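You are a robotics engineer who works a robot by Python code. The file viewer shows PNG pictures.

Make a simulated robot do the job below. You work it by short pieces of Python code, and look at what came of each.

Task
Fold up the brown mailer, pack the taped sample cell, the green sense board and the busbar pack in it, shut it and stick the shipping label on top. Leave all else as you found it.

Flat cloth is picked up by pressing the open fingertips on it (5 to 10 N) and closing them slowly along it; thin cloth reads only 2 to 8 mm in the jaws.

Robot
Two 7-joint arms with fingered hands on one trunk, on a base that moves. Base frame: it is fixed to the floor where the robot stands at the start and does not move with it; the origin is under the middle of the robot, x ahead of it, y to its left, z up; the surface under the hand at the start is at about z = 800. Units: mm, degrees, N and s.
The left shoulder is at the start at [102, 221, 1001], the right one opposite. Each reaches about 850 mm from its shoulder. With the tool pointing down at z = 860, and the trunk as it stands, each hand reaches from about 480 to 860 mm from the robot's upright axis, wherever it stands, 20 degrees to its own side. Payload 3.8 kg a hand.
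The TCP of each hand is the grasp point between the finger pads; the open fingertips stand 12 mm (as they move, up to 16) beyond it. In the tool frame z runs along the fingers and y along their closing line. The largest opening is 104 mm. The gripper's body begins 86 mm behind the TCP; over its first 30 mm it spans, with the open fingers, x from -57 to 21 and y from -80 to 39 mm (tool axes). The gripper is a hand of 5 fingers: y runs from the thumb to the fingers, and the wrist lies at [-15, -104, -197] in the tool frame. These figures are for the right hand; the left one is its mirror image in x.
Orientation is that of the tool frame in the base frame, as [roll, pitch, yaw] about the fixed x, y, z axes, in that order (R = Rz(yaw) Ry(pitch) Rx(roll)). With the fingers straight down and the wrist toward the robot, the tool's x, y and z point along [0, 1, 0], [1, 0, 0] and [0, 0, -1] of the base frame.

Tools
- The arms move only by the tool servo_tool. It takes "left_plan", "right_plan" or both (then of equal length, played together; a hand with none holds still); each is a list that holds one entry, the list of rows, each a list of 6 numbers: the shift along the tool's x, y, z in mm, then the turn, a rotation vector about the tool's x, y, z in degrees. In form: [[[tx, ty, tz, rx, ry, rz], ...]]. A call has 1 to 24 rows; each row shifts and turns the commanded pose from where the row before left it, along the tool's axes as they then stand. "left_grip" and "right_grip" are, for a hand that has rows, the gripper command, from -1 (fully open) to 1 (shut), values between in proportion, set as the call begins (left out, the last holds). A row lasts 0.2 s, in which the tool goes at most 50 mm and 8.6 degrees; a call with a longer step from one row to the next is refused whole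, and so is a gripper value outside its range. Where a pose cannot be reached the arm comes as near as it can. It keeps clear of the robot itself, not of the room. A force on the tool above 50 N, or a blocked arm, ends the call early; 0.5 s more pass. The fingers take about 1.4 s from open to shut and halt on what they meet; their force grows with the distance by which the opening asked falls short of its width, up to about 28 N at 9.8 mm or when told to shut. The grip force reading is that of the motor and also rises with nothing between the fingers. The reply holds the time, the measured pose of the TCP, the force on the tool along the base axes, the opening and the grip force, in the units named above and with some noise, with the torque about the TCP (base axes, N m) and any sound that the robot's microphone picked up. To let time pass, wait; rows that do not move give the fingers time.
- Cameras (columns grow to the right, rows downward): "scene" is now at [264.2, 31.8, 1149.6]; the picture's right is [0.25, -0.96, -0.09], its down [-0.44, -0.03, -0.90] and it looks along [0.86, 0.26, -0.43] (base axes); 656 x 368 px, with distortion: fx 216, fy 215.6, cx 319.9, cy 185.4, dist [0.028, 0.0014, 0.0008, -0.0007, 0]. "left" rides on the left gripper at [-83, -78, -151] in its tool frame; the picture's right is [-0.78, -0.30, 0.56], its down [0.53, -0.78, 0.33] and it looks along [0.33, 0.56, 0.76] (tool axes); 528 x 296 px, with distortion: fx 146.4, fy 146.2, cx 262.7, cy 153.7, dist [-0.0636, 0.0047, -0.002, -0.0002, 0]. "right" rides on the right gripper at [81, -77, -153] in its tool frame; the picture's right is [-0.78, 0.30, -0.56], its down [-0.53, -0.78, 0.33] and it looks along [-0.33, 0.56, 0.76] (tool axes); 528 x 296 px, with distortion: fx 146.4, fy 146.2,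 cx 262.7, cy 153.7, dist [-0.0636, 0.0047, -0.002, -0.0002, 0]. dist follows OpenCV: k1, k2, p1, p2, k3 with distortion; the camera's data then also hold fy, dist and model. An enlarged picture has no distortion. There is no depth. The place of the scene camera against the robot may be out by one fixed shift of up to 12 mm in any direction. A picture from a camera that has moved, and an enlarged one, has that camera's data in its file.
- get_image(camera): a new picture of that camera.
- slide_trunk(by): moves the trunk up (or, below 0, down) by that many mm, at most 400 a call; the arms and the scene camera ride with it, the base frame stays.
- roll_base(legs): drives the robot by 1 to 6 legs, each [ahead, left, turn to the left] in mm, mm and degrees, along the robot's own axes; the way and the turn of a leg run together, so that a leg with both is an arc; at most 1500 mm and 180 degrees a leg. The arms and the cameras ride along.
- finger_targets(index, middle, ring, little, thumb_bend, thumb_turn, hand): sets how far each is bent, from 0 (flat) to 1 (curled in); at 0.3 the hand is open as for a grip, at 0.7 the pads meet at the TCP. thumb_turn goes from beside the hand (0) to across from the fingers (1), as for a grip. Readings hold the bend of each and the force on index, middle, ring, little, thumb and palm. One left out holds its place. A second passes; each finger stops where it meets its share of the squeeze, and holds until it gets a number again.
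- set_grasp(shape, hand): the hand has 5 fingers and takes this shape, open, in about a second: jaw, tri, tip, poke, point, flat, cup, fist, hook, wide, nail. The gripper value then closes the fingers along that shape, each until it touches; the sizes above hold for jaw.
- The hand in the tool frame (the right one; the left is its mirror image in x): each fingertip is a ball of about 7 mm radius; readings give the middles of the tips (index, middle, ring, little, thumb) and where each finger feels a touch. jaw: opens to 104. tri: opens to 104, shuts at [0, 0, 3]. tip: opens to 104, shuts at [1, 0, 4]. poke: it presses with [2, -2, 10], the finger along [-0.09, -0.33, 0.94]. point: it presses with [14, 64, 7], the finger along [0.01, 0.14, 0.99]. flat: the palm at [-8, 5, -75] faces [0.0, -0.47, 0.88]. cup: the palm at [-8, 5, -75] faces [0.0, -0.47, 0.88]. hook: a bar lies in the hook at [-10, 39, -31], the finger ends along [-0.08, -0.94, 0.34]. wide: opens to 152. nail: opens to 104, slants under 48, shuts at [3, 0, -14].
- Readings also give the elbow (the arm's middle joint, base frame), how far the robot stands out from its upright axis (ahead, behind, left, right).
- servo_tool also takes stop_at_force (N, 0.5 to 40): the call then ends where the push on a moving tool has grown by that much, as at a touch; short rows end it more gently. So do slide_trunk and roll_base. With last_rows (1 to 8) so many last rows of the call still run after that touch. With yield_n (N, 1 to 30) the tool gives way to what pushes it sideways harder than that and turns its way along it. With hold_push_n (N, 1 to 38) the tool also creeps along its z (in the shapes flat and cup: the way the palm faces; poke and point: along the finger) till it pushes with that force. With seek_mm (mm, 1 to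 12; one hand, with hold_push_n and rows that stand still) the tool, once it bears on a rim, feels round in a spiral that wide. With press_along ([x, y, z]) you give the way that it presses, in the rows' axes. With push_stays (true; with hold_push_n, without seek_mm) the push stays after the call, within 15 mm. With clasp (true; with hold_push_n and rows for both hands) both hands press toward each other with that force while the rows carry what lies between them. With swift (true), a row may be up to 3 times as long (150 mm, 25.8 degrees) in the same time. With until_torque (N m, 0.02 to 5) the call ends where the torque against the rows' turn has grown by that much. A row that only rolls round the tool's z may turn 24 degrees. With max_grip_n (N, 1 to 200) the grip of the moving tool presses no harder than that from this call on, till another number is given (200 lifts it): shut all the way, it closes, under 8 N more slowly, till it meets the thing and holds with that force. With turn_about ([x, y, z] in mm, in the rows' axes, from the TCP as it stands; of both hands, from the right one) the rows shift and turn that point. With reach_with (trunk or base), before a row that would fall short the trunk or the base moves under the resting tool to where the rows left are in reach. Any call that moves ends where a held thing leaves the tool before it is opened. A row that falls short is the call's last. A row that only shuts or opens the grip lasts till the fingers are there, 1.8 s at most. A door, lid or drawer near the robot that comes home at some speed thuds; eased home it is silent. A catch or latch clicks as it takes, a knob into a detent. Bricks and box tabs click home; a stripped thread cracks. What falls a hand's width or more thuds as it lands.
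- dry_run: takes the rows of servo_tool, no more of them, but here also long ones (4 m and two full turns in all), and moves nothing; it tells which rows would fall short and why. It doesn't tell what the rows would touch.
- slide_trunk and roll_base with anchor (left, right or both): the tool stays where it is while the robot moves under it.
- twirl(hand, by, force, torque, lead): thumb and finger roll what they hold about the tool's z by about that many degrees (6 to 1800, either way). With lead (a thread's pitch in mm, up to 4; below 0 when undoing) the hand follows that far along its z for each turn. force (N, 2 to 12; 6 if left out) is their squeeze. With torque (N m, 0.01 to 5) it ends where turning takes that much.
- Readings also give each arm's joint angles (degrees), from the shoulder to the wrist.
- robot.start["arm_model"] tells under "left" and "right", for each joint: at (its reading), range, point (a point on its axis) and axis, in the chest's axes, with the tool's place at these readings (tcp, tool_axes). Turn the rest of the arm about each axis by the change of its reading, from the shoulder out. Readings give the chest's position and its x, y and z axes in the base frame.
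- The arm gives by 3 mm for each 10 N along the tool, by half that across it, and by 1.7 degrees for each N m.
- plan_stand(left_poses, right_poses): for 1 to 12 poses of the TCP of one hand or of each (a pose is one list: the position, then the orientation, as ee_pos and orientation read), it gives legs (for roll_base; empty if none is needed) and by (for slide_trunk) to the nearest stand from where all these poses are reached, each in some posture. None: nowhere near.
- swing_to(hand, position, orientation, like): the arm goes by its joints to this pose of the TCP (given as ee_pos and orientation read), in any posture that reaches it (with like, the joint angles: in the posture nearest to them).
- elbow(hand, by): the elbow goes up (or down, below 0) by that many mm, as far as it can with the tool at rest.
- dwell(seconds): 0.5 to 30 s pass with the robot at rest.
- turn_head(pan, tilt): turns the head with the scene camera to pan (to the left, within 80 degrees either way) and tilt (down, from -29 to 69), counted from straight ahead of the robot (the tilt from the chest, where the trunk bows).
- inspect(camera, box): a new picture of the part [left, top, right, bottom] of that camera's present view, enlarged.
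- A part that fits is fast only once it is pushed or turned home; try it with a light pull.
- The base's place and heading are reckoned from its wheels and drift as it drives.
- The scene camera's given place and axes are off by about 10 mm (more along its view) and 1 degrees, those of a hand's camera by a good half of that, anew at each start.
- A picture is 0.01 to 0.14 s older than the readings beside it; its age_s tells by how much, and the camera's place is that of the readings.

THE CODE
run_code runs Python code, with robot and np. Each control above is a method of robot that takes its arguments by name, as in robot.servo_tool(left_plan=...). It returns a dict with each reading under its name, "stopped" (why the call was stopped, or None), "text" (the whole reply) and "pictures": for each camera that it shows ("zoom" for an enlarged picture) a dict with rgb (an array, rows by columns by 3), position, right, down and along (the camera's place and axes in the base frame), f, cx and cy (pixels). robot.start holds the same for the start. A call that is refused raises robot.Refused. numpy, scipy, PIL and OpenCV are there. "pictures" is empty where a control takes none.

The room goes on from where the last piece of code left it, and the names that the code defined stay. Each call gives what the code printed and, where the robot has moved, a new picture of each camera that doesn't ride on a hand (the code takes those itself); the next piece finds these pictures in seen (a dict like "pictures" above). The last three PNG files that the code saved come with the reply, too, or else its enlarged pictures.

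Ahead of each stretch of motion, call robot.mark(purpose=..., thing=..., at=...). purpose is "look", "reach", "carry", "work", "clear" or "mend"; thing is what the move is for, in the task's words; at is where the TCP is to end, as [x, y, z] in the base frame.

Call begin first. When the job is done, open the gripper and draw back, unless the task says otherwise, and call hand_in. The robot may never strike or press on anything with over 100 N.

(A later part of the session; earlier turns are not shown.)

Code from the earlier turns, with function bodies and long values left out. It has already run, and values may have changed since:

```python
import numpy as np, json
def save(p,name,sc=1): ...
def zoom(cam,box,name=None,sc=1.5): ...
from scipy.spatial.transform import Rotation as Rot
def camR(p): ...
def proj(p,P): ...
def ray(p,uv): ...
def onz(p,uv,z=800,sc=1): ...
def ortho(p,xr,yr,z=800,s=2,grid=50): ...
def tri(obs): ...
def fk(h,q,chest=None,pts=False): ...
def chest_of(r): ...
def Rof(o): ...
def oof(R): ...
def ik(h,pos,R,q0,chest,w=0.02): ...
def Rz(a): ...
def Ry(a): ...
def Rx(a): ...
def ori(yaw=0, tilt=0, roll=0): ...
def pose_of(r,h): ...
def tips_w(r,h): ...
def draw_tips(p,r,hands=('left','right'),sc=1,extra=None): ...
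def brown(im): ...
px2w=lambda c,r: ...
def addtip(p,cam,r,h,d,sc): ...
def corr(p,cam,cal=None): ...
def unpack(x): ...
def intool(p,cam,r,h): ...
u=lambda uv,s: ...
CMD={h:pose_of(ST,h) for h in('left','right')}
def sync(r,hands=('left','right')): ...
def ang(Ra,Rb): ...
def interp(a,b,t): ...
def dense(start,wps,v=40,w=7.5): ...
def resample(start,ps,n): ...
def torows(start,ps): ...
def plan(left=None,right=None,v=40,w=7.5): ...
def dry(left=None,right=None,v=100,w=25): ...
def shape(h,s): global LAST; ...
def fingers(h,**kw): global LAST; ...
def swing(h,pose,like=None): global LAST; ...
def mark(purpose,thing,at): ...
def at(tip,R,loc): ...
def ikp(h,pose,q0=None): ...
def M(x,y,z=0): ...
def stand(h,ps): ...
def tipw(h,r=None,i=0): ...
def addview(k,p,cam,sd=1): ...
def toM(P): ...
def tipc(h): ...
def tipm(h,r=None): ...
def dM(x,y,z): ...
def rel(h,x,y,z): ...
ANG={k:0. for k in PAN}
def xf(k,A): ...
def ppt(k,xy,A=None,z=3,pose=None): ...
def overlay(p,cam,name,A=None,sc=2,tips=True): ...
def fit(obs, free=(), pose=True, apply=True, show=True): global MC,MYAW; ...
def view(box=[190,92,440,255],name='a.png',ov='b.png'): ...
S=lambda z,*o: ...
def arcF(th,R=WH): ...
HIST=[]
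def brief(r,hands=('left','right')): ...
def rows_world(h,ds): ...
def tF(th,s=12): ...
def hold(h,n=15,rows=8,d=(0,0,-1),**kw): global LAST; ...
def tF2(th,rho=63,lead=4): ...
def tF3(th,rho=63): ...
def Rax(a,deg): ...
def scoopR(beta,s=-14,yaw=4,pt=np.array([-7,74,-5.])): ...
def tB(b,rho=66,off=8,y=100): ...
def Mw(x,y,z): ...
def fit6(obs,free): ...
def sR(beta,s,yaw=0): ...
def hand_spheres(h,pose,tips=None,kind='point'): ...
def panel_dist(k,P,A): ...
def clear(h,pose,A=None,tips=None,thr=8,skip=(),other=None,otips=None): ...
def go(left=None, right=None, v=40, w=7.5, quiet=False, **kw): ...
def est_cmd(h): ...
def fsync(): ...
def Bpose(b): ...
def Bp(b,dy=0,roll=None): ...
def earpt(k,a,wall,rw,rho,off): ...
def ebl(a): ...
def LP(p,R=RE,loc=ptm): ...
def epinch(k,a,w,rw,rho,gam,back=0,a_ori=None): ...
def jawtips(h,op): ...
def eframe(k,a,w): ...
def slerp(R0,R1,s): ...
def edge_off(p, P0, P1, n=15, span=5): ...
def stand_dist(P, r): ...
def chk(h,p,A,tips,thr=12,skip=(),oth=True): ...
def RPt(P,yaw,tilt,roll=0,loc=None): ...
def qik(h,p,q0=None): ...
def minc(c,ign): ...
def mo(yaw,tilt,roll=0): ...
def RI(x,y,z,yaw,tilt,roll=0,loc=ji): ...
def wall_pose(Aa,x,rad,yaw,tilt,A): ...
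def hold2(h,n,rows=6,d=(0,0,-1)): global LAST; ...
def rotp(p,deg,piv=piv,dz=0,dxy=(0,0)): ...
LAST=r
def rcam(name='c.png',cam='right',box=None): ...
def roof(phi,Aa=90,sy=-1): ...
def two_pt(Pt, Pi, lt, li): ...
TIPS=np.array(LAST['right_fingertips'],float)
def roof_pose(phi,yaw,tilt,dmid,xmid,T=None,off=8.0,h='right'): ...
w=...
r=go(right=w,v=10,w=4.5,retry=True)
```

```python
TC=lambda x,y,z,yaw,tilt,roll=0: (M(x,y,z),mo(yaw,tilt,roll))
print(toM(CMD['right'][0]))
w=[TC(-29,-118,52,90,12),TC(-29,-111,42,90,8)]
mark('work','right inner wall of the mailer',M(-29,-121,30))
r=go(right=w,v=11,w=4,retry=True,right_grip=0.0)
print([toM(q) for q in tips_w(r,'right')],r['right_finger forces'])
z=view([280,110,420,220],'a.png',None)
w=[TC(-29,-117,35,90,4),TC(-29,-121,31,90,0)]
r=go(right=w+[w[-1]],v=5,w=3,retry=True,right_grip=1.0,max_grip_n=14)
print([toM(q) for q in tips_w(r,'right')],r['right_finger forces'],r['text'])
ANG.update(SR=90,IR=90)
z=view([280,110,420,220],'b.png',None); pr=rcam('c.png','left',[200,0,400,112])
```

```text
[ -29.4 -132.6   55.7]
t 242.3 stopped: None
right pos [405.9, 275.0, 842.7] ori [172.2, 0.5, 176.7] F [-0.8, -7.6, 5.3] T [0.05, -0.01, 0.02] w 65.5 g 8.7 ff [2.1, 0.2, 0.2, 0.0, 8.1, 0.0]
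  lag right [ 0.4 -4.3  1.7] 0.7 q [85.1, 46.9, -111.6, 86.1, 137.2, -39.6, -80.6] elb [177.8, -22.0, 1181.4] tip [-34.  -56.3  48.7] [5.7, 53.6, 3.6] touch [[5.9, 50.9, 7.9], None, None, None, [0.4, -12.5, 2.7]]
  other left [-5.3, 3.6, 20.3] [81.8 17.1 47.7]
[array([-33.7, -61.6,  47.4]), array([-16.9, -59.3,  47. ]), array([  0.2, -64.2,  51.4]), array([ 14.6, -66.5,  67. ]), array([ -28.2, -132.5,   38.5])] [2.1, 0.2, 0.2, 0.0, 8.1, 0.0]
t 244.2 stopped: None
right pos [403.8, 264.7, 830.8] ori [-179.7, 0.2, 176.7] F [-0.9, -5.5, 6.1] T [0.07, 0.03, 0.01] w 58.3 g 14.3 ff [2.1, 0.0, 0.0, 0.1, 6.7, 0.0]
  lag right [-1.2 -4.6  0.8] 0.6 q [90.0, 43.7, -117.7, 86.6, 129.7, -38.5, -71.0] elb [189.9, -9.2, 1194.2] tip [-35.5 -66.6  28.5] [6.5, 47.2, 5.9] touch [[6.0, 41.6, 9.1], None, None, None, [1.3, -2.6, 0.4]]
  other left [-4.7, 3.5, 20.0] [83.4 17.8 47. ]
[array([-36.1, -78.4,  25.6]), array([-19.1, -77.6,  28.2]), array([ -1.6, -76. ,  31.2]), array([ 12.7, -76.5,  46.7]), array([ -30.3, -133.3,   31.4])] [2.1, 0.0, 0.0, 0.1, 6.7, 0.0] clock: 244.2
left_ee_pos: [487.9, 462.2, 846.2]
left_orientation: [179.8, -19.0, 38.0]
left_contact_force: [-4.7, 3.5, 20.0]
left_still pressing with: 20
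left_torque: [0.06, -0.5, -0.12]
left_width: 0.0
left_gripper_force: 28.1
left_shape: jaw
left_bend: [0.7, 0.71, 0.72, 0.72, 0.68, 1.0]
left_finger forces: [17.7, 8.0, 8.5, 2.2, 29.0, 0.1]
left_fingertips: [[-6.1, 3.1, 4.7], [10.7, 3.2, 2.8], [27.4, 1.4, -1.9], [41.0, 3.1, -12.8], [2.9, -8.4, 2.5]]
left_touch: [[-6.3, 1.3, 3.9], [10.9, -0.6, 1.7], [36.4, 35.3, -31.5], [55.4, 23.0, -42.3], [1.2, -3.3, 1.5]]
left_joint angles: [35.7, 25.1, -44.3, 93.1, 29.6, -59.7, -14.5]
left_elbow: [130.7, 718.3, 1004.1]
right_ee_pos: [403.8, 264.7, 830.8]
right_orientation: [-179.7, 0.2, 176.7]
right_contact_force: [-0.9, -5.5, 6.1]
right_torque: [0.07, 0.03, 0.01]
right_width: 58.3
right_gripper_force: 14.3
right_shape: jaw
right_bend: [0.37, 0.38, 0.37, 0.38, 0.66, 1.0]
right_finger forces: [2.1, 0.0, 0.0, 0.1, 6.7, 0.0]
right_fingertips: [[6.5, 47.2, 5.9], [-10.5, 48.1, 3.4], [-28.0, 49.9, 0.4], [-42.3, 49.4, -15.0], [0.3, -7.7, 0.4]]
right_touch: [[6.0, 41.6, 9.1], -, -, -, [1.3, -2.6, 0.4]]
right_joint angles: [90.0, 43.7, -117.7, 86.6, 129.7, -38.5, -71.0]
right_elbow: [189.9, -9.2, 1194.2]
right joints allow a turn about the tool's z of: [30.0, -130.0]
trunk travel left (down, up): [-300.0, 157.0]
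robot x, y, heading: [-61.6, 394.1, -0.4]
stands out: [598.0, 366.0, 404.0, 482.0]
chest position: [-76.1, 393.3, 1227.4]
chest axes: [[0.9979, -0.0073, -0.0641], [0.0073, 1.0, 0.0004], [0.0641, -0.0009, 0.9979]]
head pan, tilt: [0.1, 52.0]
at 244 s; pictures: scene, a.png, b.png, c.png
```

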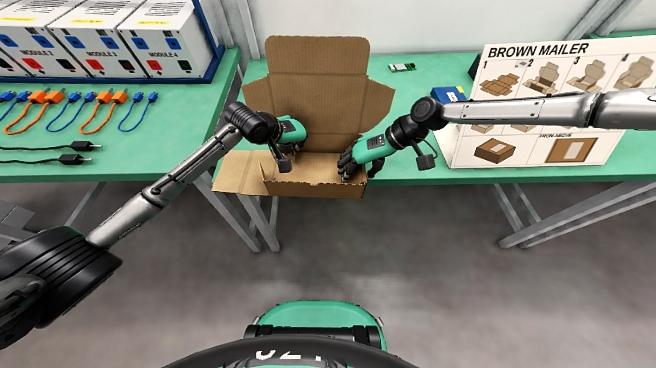

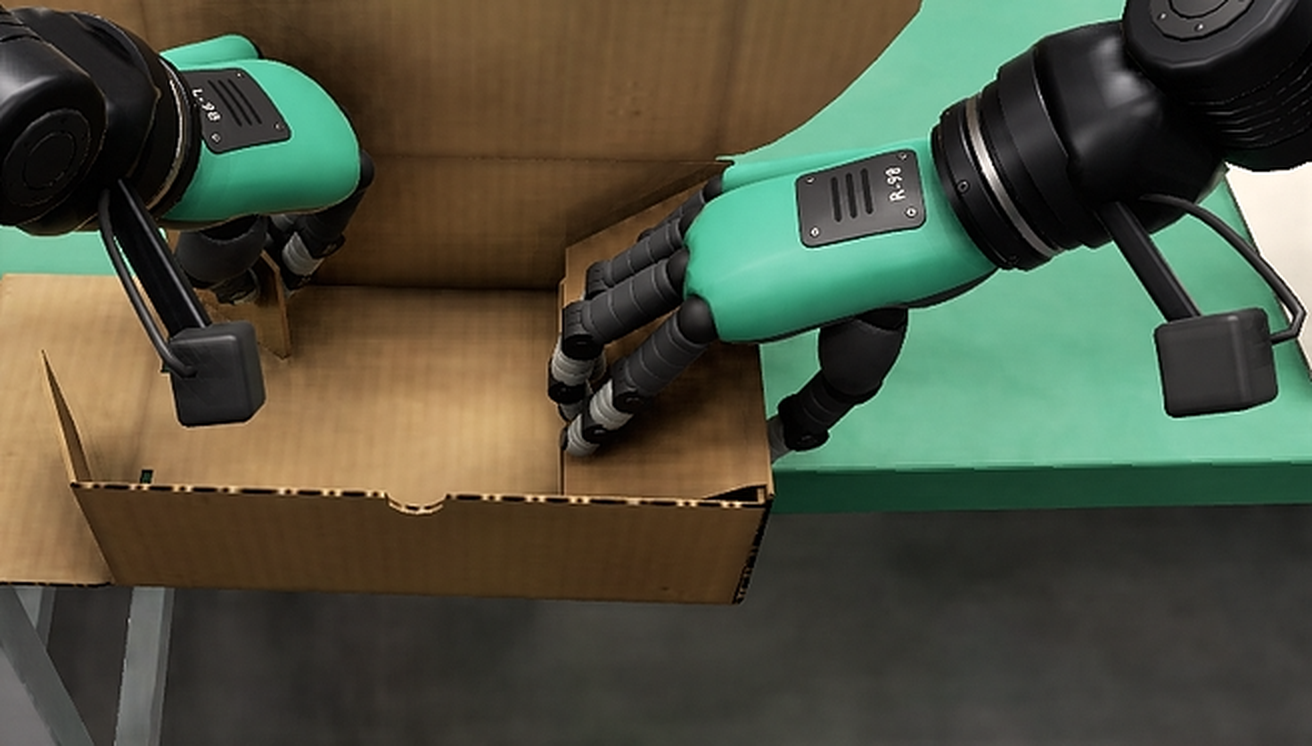

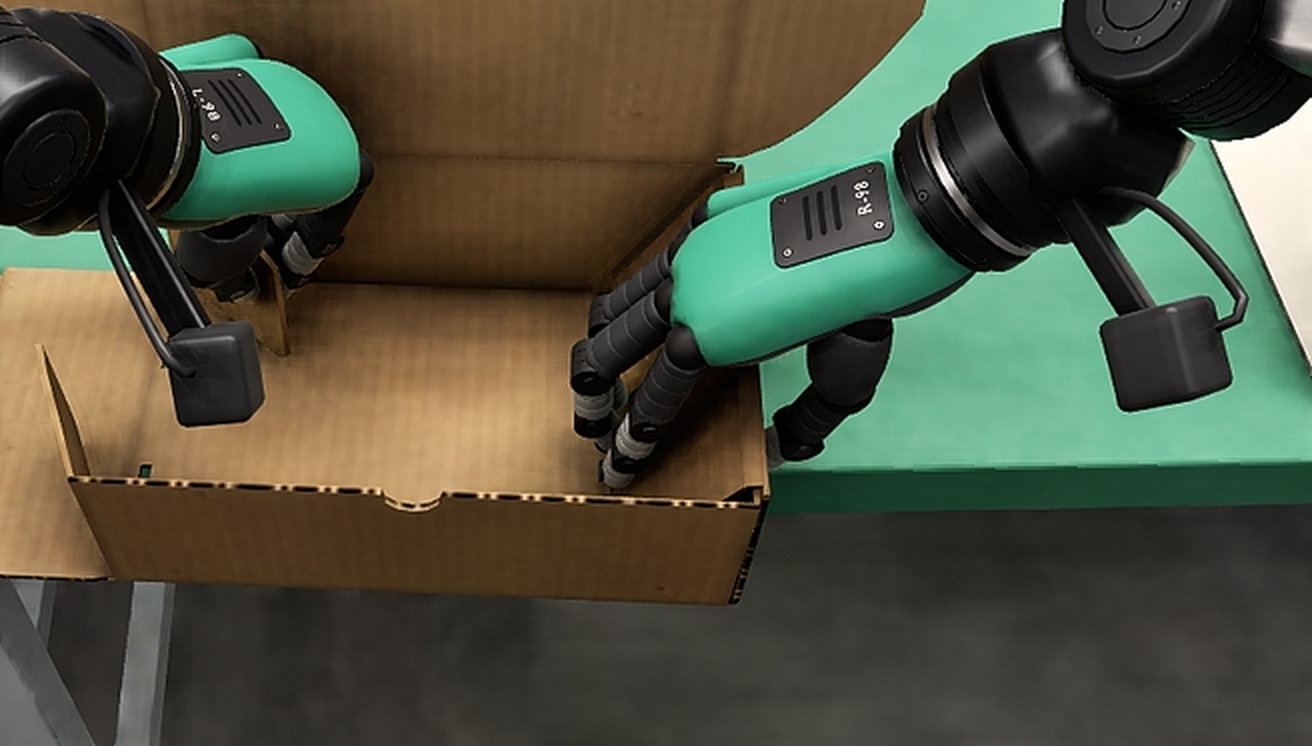

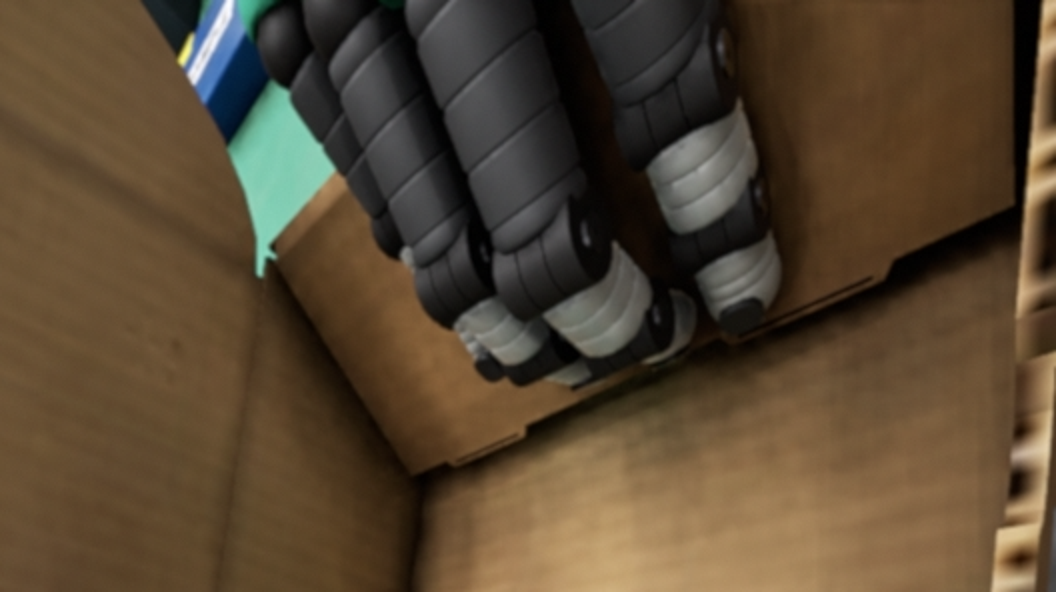

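```python
w=[TC(-29,-125,33,90,0)]
r=go(right=w*5,v=5,w=3,retry=True,right_grip=1.0,max_grip_n=200)
print([toM(q) for q in tips_w(r,'right')],r['right_finger forces'],r['right_fingertips'],[l for l in r['text'].split('\n') if 'sound' in l or 'click' in l or 'heard' in l])
z=view([280,110,420,220],'b.png',None); pr=rcam('c.png','left',[200,0,400,112])
```

```text
t 245.7 stopped: None
right pos [404.0, 260.4, 831.8] ori [-179.5, 0.1, 176.6] F [-2.5, -9.0, 4.1] T [0.04, 0.0, -0.03] w 35.4 g 28.5 ff [7.3, 1.7, 0.1, 0.0, 19.8, 0.0]
  lag right [-0.8 -4.9 -0.2] 0.8 q [89.9, 44.2, -117.7, 86.6, 129.5, -38.9, -71.4] elb [189.5, -11.8, 1197.4] tip [-35.  -70.9  29.3] [6.1, 37.4, 4.6] touch [[6.0, 32.8, 5.9], [-10.0, 32.3, 4.1], None, None, [1.8, 5.1, 0.1]]
  other left [-3.0, 4.6, 19.5] [83.1 18.  47.6]
[array([-35.3, -92.5,  27.9]), array([-19.4, -92.7,  29.7]), array([ -1.1, -88.9,  32.2]), array([ 13. , -90.2,  44.4]), array([ -29.9, -130.1,   32.5])] [7.3, 1.7, 0.1, 0.0, 19.8, 0.0] [[6.1, 37.4, 4.6], [-9.8, 37.3, 2.8], [-28.1, 41.3, 0.3], [-42.2, 40.0, -11.9], [0.3, -0.2, 0.3]] []
at 246 s; pictures: scene, b.png, c.png
```

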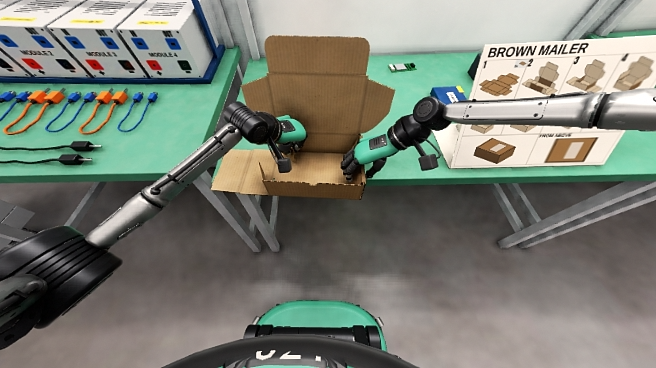

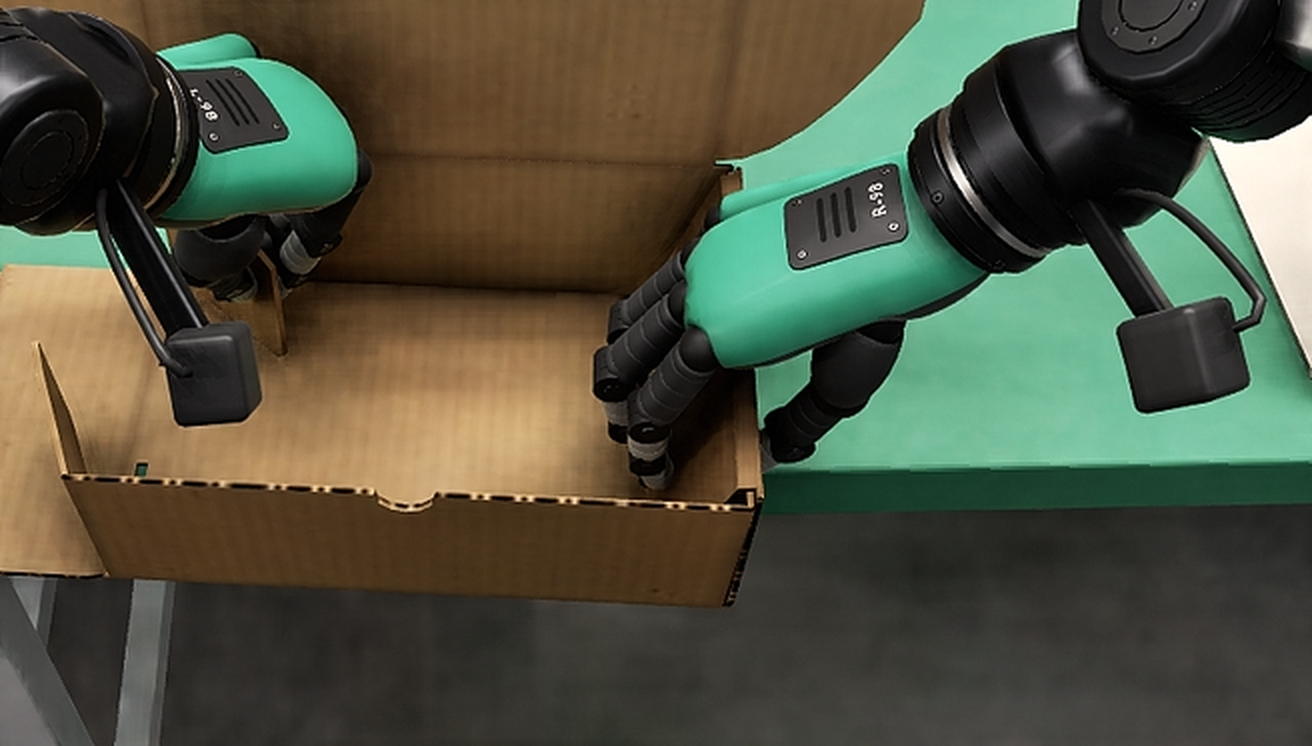

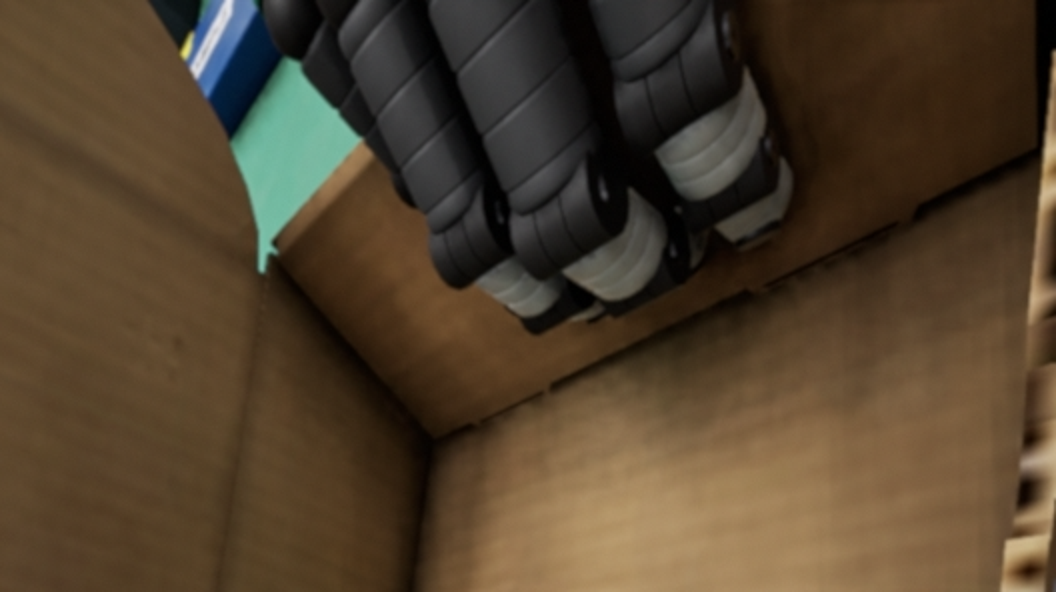

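```python
def snd(r): return [l for l in r['text'].split('\n') if any(k in l for k in('sound','click','heard','thud','crack'))]
w=[TC(-29,-131,33,90,0),TC(-29,-137,33,90,0)]
r=go(right=w+[w[-1]]*3,v=3,w=3,retry=True)
print([toM(q) for q in tips_w(r,'right')],r['right_finger forces'],r['right_fingertips'],snd(r),r.get('right_mean force'))
z=view([280,110,420,220],'b.png',None); pr=rcam('c.png','left',[200,0,400,112])
```

```text
t 247.9 stopped: None
right pos [402.3, 251.4, 831.9] ori [-179.2, 0.0, 176.9] F [-1.0, -3.5, 2.2] T [-0.04, 0.03, 0.03] w 14.8 g 28.1 ff [10.3, 3.3, 0.6, 1.6, 18.9, 0.1]
  lag right [-1.9 -1.9 -0.1] 0.8 q [89.9, 45.5, -117.4, 86.9, 129.3, -40.0, -72.2] elb [184.8, -19.2, 1197.9] tip [-36.5 -80.   29.1] [4.8, 28.0, 2.8] touch [[5.4, 23.0, 2.5], [-11.0, 23.9, 3.0], [-26.9, 22.5, -0.5], [-45.9, 22.1, -48.1], [0.5, 14.3, 0.0]]
  other left [-2.3, 3.8, 19.1] [83.4 18.3 47.3]
[array([ -35.5, -111. ,   29.7]), array([ -19.7, -111. ,   30.1]), array([  -4. , -110.1,   32.4]), array([ 12.8, -98.6,  43.3]), array([ -30.6, -129.8,   32.8])] [10.3, 3.3, 0.6, 1.6, 18.9, 0.1] [[4.8, 28.0, 2.8], [-11.0, 28.1, 2.4], [-26.7, 29.0, 0.1], [-43.4, 40.4, -11.0], [-0.2, 9.2, 0.0]] [] [-0.19, -3.8, 1.51]
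at 248 s; pictures: scene, b.png, c.png
```

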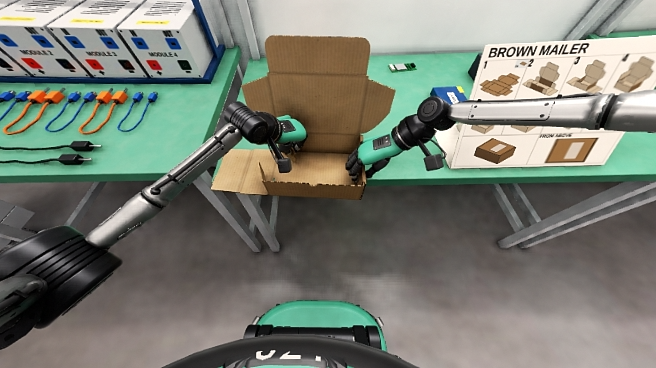

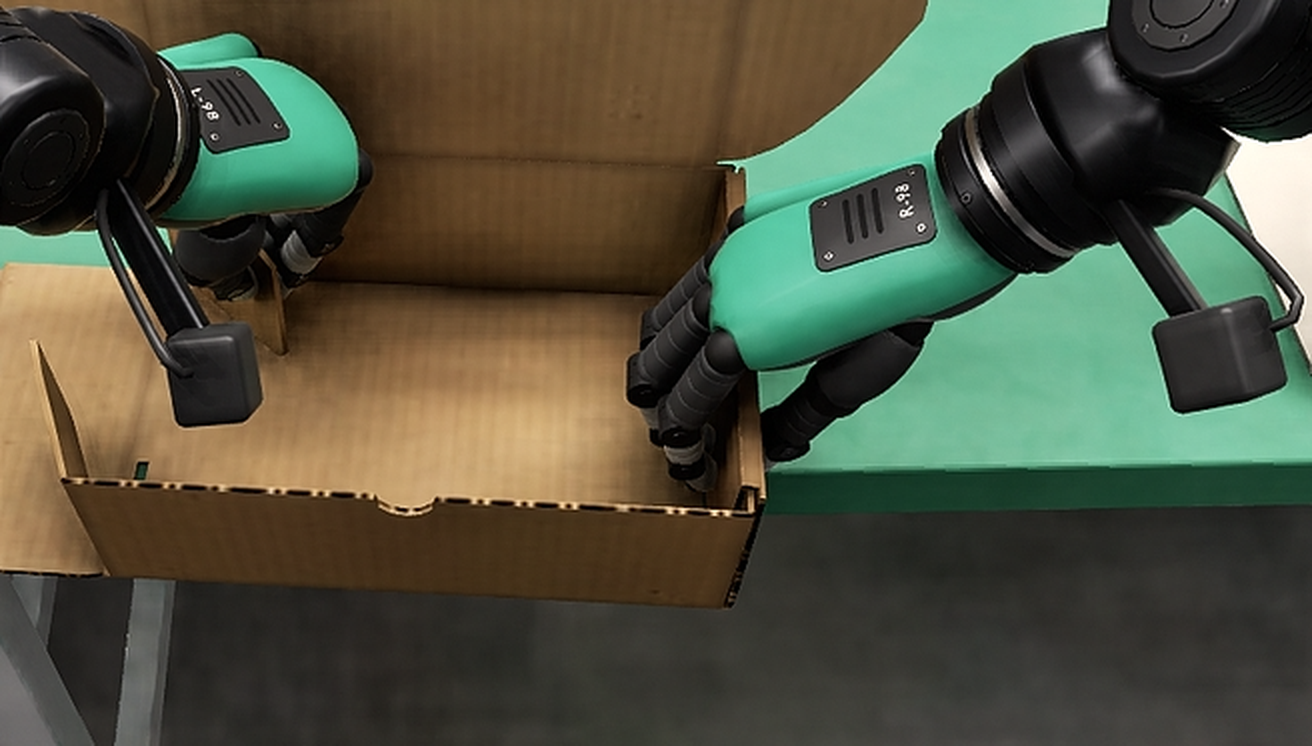

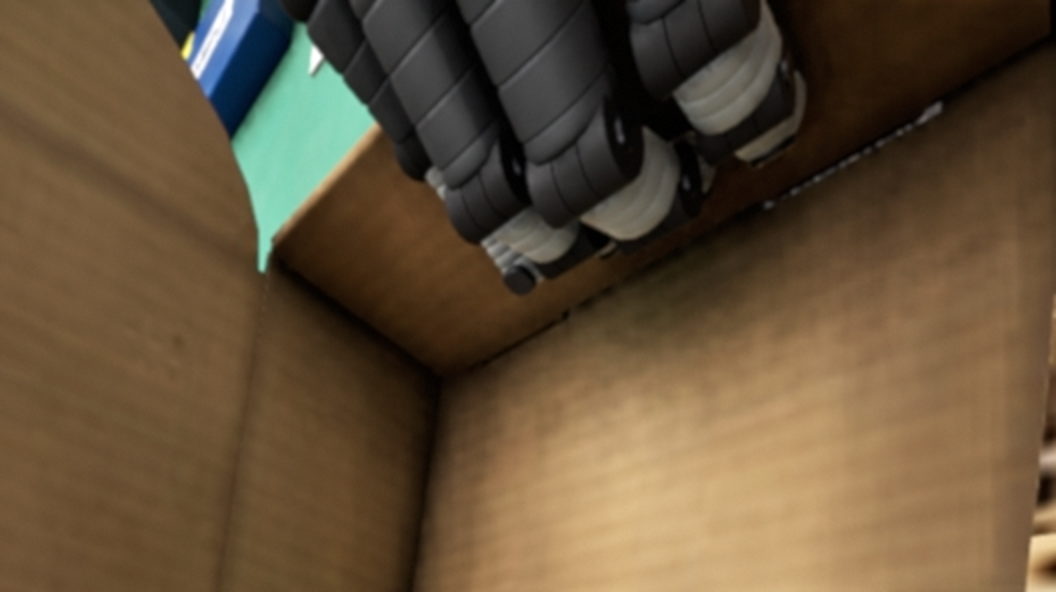

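```python
for r_ in HIST[-3:]: print([k for k in r_ if not k.startswith(('left','right'))], r_['text'][:120].replace('\n',' | '))
mark('work','right inner wall of the mailer',M(-29,-137,28))
r=go(right=[TC(-29,-138,29,90,0),TC(-29,-138,26,90,0)]+[TC(-29,-138,26,90,0)]*3,v=2,w=3,retry=True)
print([toM(q) for q in tips_w(r,'right')],r['right_finger forces'],r['right_touch'],snd(r),r.get('right_mean force'),[k for k in r if not k.startswith(('left','right'))])
z=view([280,110,420,220],'b.png',None); pr=rcam('c.png','left',[200,0,400,112]); rcam('a.png','right',[190,130,330,220]);
```

```text
['stopped', 'text', 'clock', 'trunk travel left (down, up)', 'robot x, y, heading', 'stands out', 'chest position', 'chest axes', 'head pan, tilt', 'pictures'] clock: 244.2 | left_ee_pos: [487.9, 462.2, 846.2] | left_orientation: [179.8, -19.0, 38.0] | left_contact_force: [-4.7, 3.5, 2
['stopped', 'text', 'clock', 'trunk travel left (down, up)', 'robot x, y, heading', 'stands out', 'chest position', 'chest axes', 'head pan, tilt', 'pictures'] clock: 245.7 | left_ee_pos: [487.7, 462.4, 846.5] | left_orientation: [179.6, -19.0, 38.0] | left_contact_force: [-3.0, 4.6, 1
['stopped', 'text', 'clock', 'trunk travel left (down, up)', 'robot x, y, heading', 'stands out', 'chest position', 'chest axes', 'head pan, tilt', 'pictures'] clock: 247.9 | left_ee_pos: [488.0, 462.8, 846.5] | left_orientation: [179.8, -19.1, 37.9] | left_contact_force: [-2.3, 3.8, 1
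t 249.8 stopped: None
right pos [404.5, 251.2, 829.4] ori [-179.9, 0.2, 177.2] F [-3.1, -3.1, 13.1] T [0.14, -0.07, 0.21] w 14.5 g 28.2 ff [10.3, 3.6, 2.6, 1.9, 21.7, 0.0]
  lag right [ 0.3 -1.1  4.4] 0.2 q [88.8, 45.6, -116.4, 86.2, 129.9, -40.1, -73.6] elb [185.7, -16.6, 1192.8] tip [-34.6 -80.1  27.3] [5.6, 27.1, 3.0] touch [[6.4, 22.9, 3.3], [-10.4, 22.5, 3.4], [-27.9, 22.2, 0.4], [-45.4, 21.2, -48.6], [0.5, 13.8, -0.2]]
  other left [-2.6, 5.2, 20.8] [82.4 17.3 46.2]
[array([ -34.2, -112. ,   27.3]), array([ -17.6, -111. ,   28. ]), array([   0.2, -111.2,   30.3]), array([ 14. , -98.7,  41.9]), array([ -28.4, -129.9,   30.4])] [10.3, 3.6, 2.6, 1.9, 21.7, 0.0] [[6.4, 22.9, 3.3], [-10.4, 22.5, 3.4], [-27.9, 22.2, 0.4], [-45.4, 21.2, -48.6], [0.5, 13.8, -0.2]] [] [-4.41, -4.14, 13.23] ['stopped', 'text', 'clock', 'trunk travel left (down, up)', 'robot x, y, heading', 'stands out', 'chest position', 'chest axes', 'head pan, tilt', 'pictures']
at 250 s; pictures: scene, b.png, c.png, a.png
```

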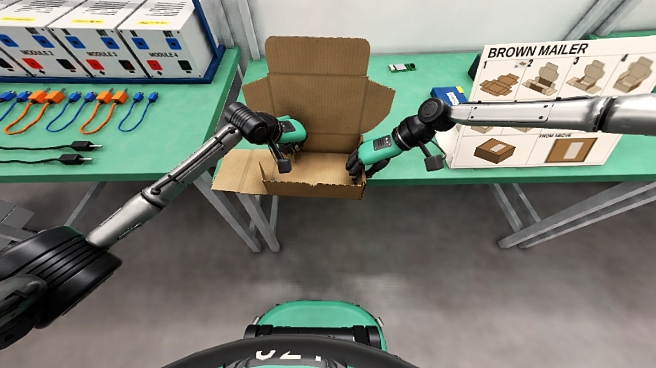

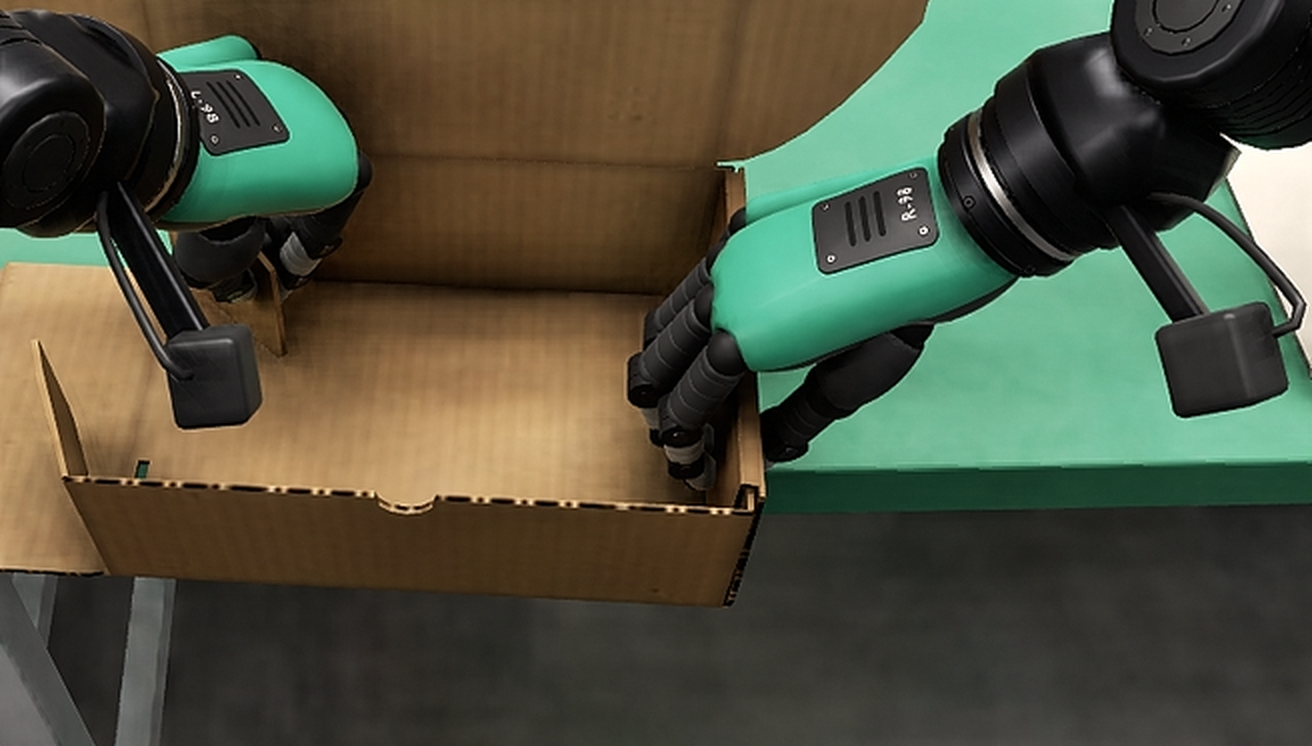

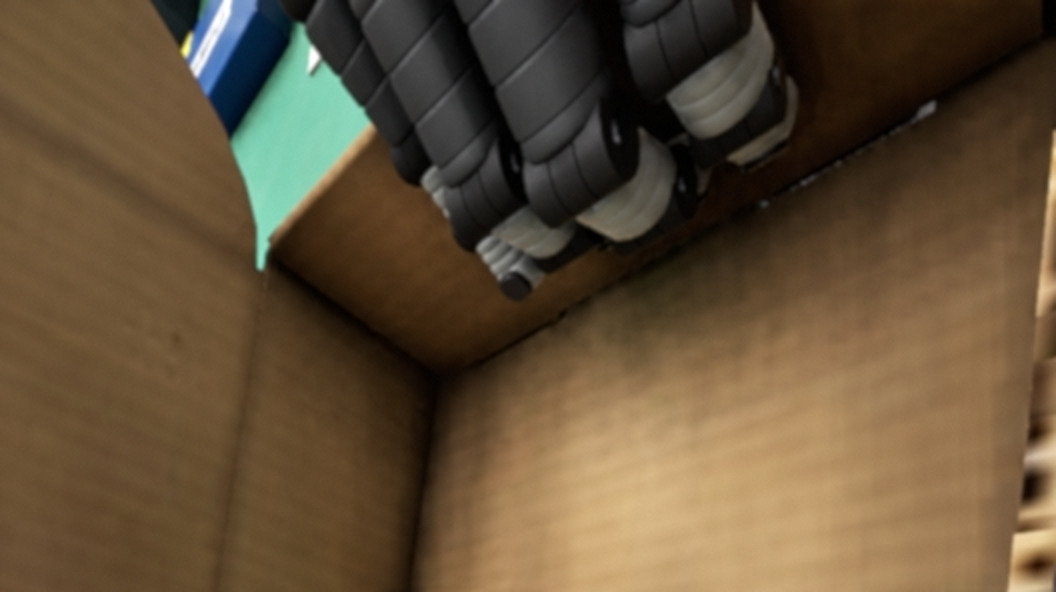

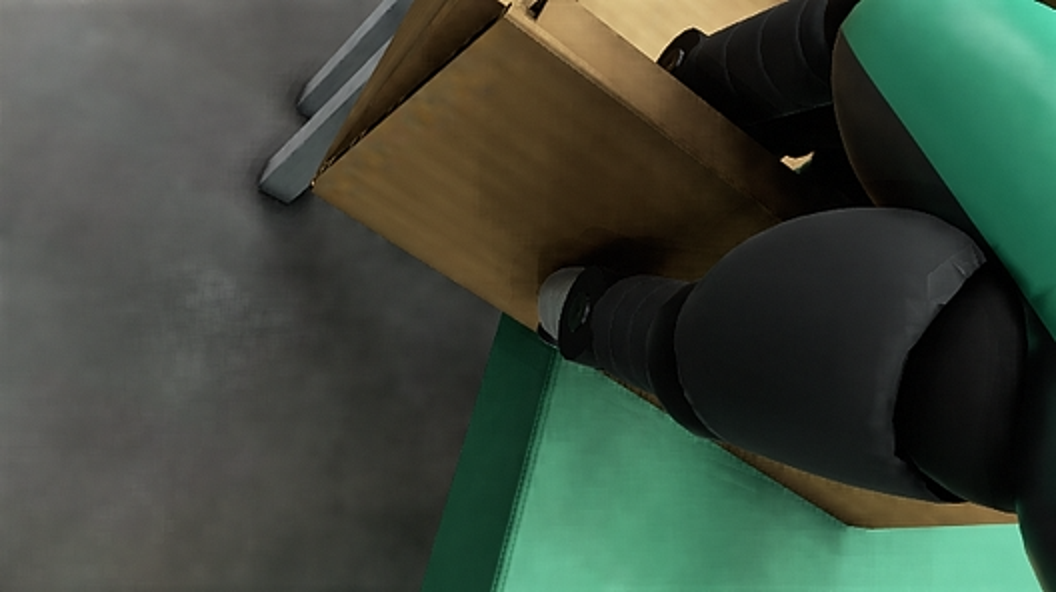

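```python
p1=rcam('a.png','left',[335,5,400,50]); z=view([350,172,372,192],'b.png',None); p3=rcam('c.png','right',[225,105,285,150])
print(LAST['text'])
```

```text
clock: 249.8
left_ee_pos: [487.1, 461.8, 845.2]
left_orientation: [179.6, -19.1, 37.9]
left_contact_force: [-2.6, 5.2, 20.8]
left_mean force: [-1.34, 4.57, 18.96]
left_still pressing with: 20
left_torque: [0.06, -0.66, -0.08]
left_width: 0.0
left_gripper_force: 27.9
left_shape: jaw
left_bend: [0.7, 0.71, 0.72, 0.72, 0.68, 1.0]
left_finger forces: [17.3, 8.2, 9.3, 2.2, 28.7, 0.0]
left_fingertips: [[-6.1, 3.1, 4.7], [10.7, 3.2, 2.8], [28.1, 3.0, -0.7], [42.4, 3.3, -13.1], [2.9, -8.4, 2.5]]
left_touch: [[-5.8, -0.3, 4.1], [11.4, -1.1, 1.7], [37.2, 35.7, -32.8], [55.6, 23.0, -41.8], [3.5, -2.5, 2.3]]
left_joint angles: [35.7, 25.1, -44.4, 92.9, 29.5, -59.4, -14.7]
left_elbow: [130.7, 718.3, 1004.1]
right_ee_pos: [404.5, 251.2, 829.4]
right_orientation: [-179.9, 0.2, 177.2]
right_contact_force: [-3.1, -3.1, 13.1]
right_mean force: [-4.41, -4.14, 13.23]
right_torque: [0.14, -0.07, 0.21]
right_width: 14.5
right_gripper_force: 28.2
right_shape: jaw
right_bend: [0.55, 0.55, 0.55, 0.46, 0.7, 1.0]
right_finger forces: [10.3, 3.6, 2.6, 1.9, 21.7, 0.0]
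right_fingertips: [[5.6, 27.1, 3.0], [-11.0, 28.1, 2.4], [-28.8, 27.9, 0.2], [-42.7, 40.3, -11.4], [-0.2, 9.2, 0.0]]
right_touch: [[6.4, 22.9, 3.3], [-10.4, 22.5, 3.4], [-27.9, 22.2, 0.4], [-45.4, 21.2, -48.6], [0.5, 13.8, -0.2]]
right_joint angles: [88.8, 45.6, -116.4, 86.2, 129.9, -40.1, -73.6]
right_elbow: [185.7, -16.6, 1192.8]
right joints allow a turn about the tool's z of: [30.0, -130.0]
trunk travel left (down, up): [-300.0, 157.0]
robot x, y, heading: [-61.6, 394.0, -0.4]
stands out: [598.0, 366.0, 405.0, 488.0]
chest position: [-76.9, 395.0, 1226.5]
chest axes: [[0.998, -0.0074, -0.0631], [0.0074, 1.0, -0.0001], [0.0631, -0.0004, 0.998]]
head pan, tilt: [0.1, 52.0]
at 250 s; pictures: a.png, b.png, c.png
```

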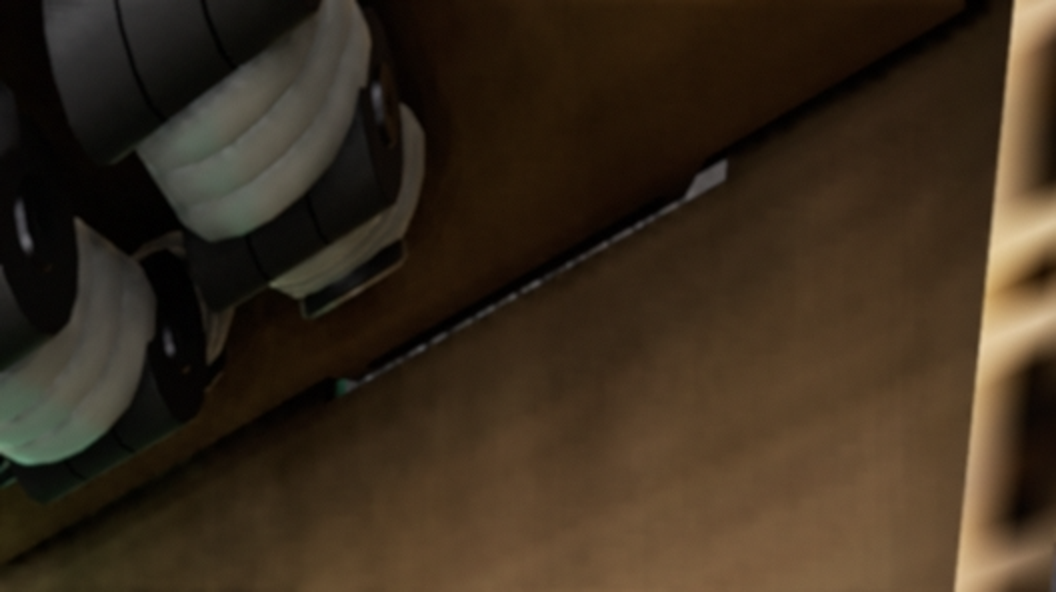

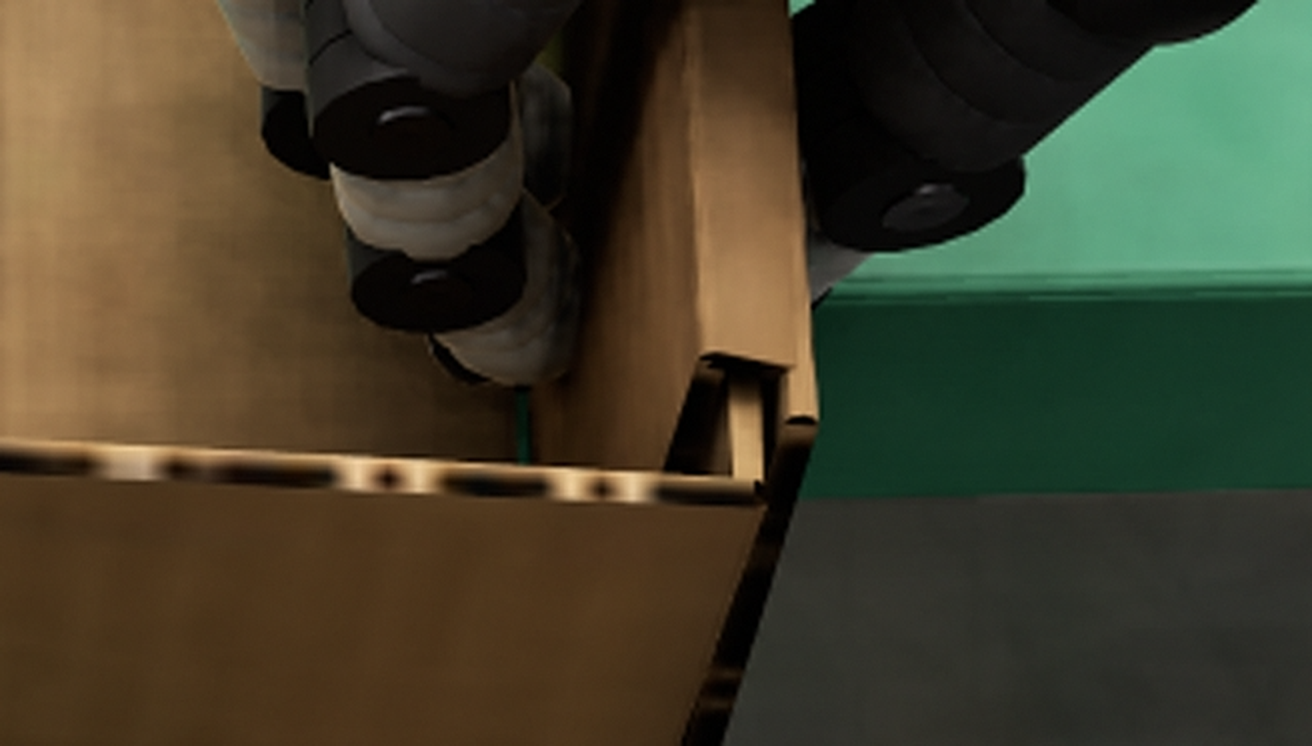

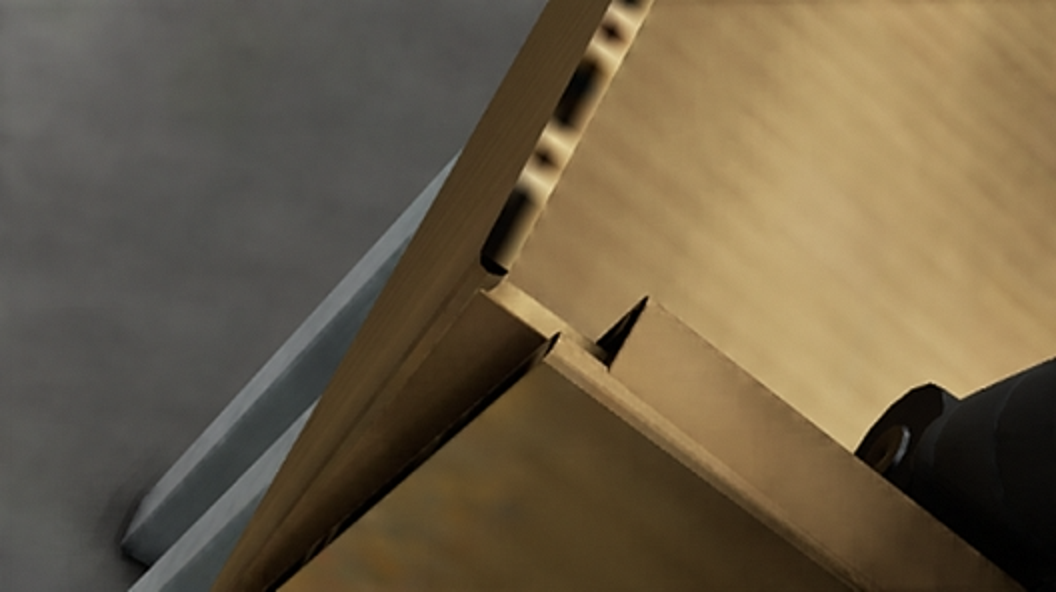

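```python
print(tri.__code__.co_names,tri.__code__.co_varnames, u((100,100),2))
zs=z; pr3=corr(p3,'right')
print(type(zs), zs.keys() if hasattr(zs,'keys') else None)
for nm,a,b in [('outer top corner',(800,420),(552,345)),('spine inner',(703,353),(647,297)),('spine outer',(790,365),(608,368)),('ear root top',(748,482),(490,287)),('front top end',(760,492),(495,265))]:
    res=tri([(zs,u(a,2)),(pr3,u(b,2))]); P=res[0] if isinstance(res,tuple) else res
    print(nm,toM(P),res[1] if isinstance(res,tuple) else '')
```

```text
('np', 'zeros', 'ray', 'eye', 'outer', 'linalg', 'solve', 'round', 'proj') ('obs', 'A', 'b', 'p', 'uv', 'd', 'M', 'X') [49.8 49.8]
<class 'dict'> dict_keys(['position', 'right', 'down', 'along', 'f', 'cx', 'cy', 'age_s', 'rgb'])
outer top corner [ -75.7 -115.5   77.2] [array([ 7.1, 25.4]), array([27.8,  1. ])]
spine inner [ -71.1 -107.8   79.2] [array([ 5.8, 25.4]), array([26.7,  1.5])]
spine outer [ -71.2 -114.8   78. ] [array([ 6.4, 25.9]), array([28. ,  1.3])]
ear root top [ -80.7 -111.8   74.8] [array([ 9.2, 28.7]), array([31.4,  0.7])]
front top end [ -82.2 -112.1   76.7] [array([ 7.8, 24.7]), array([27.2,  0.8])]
at 250 s; pictures: none, as the robot has not moved
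```

```python
est_cmd('left'); l0=CMD['left']; lm=pose_of(LAST,'left'); print(l0[0]-lm[0])
ax=dM(0,1,0); o=M(82.3,0,2)
def rotax(p,ax,o,deg):
    Q=Rot.from_rotvec(np.radians(deg)*ax/np.linalg.norm(ax)).as_matrix(); return (o+Q@(p[0]-o),Q@p[1])
Lw=[rotax(l0,ax,o,-2.5),rotax(l0,ax,o,-5)]
mark('work','back wall of the mailer',Lw[-1][0])
r=go(left=Lw,v=3,w=1.5,retry=True); print(snd(r))
z=view([280,110,420,220],'b.png',None)
mark('work','top of the right side wall',LAST['right_ee_pos'])
Rr=pose_of(LAST,'right')[1]
r=robot.servo_tool(right_plan=[[[0,0,0,0,0,0]]*9],right_grip=1,max_grip_n=9,hold_push_n=24,press_along=list(Rr.T@np.array([0,0,-1.]))); LAST=r; HIST.append(r); brief(r)
print([toM(q) for q in tips_w(r,'right')],r['right_finger forces'],r['right_touch'],snd(r),r.get('right_mean force'),[k for k in r if not k.startswith(('left','right'))])
p1=rcam('a.png','left',[200,0,400,112]); z=view([340,140,385,195],'c.png',None)
```

```text
[  0.5  -1.  -10.4]
t 251.1 stopped: None
left pos [485.4, 463.3, 844.5] ori [176.6, -22.1, 39.2] F [2.8, 3.8, 20.7] T [0.04, -0.06, -0.02] w 0.0 g 28.2 ff [17.8, 8.6, 1.9, 0.4, 29.3, 0.0]
  lag left [ 0.6  2.4 13.2] 0.4 q [32.6, 26.5, -44.3, 95.9, 25.0, -55.5, -12.8] elb [117.4, 728.9, 1000.3] tip [80.8 18.8 48.5] [-6.1, 3.1, 4.7] touch [[-6.1, 0.0, 4.0], [10.4, -1.0, 1.8], [27.8, -2.3, -2.1], [42.1, -1.5, -12.7], [2.9, -2.7, 1.9]]
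  other right [-3.9, -4.2, 13.5] [-34.5 -80.1  27.1]
[]
t 253.0 stopped: None
left pos [485.2, 463.4, 844.5] ori [176.6, -22.0, 39.2] F [2.1, 3.9, 21.5] T [0.06, -0.04, -0.04] w 0.0 g 28.4 ff [17.9, 8.8, 2.0, 0.6, 29.2, 0.0]
right pos [405.8, 256.7, 814.2] ori [179.8, 0.6, 177.2] F [-1.8, 0.8, 24.7] T [0.18, 0.0, 0.31] w 14.4 g 9.4 ff [17.4, 0.5, 0.1, 7.0, 7.3, 0.1]
[array([ -33.9, -107.3,   12.1]), array([ -16.9, -104.6,   12.8]), array([   0.4, -107.6,   16. ]), array([ 15.3, -89.8,  27.9]), array([ -27.7, -129.4,   13.5])] [17.4, 0.5, 0.1, 7.0, 7.3, 0.1] [[10.6, 25.9, 9.8], [-6.7, 26.3, 10.4], None, [-46.6, 18.4, -65.6], [0.0, 9.7, 2.1]] [] [-1.99, -0.36, 14.33] ['stopped', 'text', 'clock', 'trunk travel left (down, up)', 'robot x, y, heading', 'stands out', 'chest position', 'chest axes', 'head pan, tilt', 'pictures']
at 253 s; pictures: scene, b.png, a.png, c.png
```

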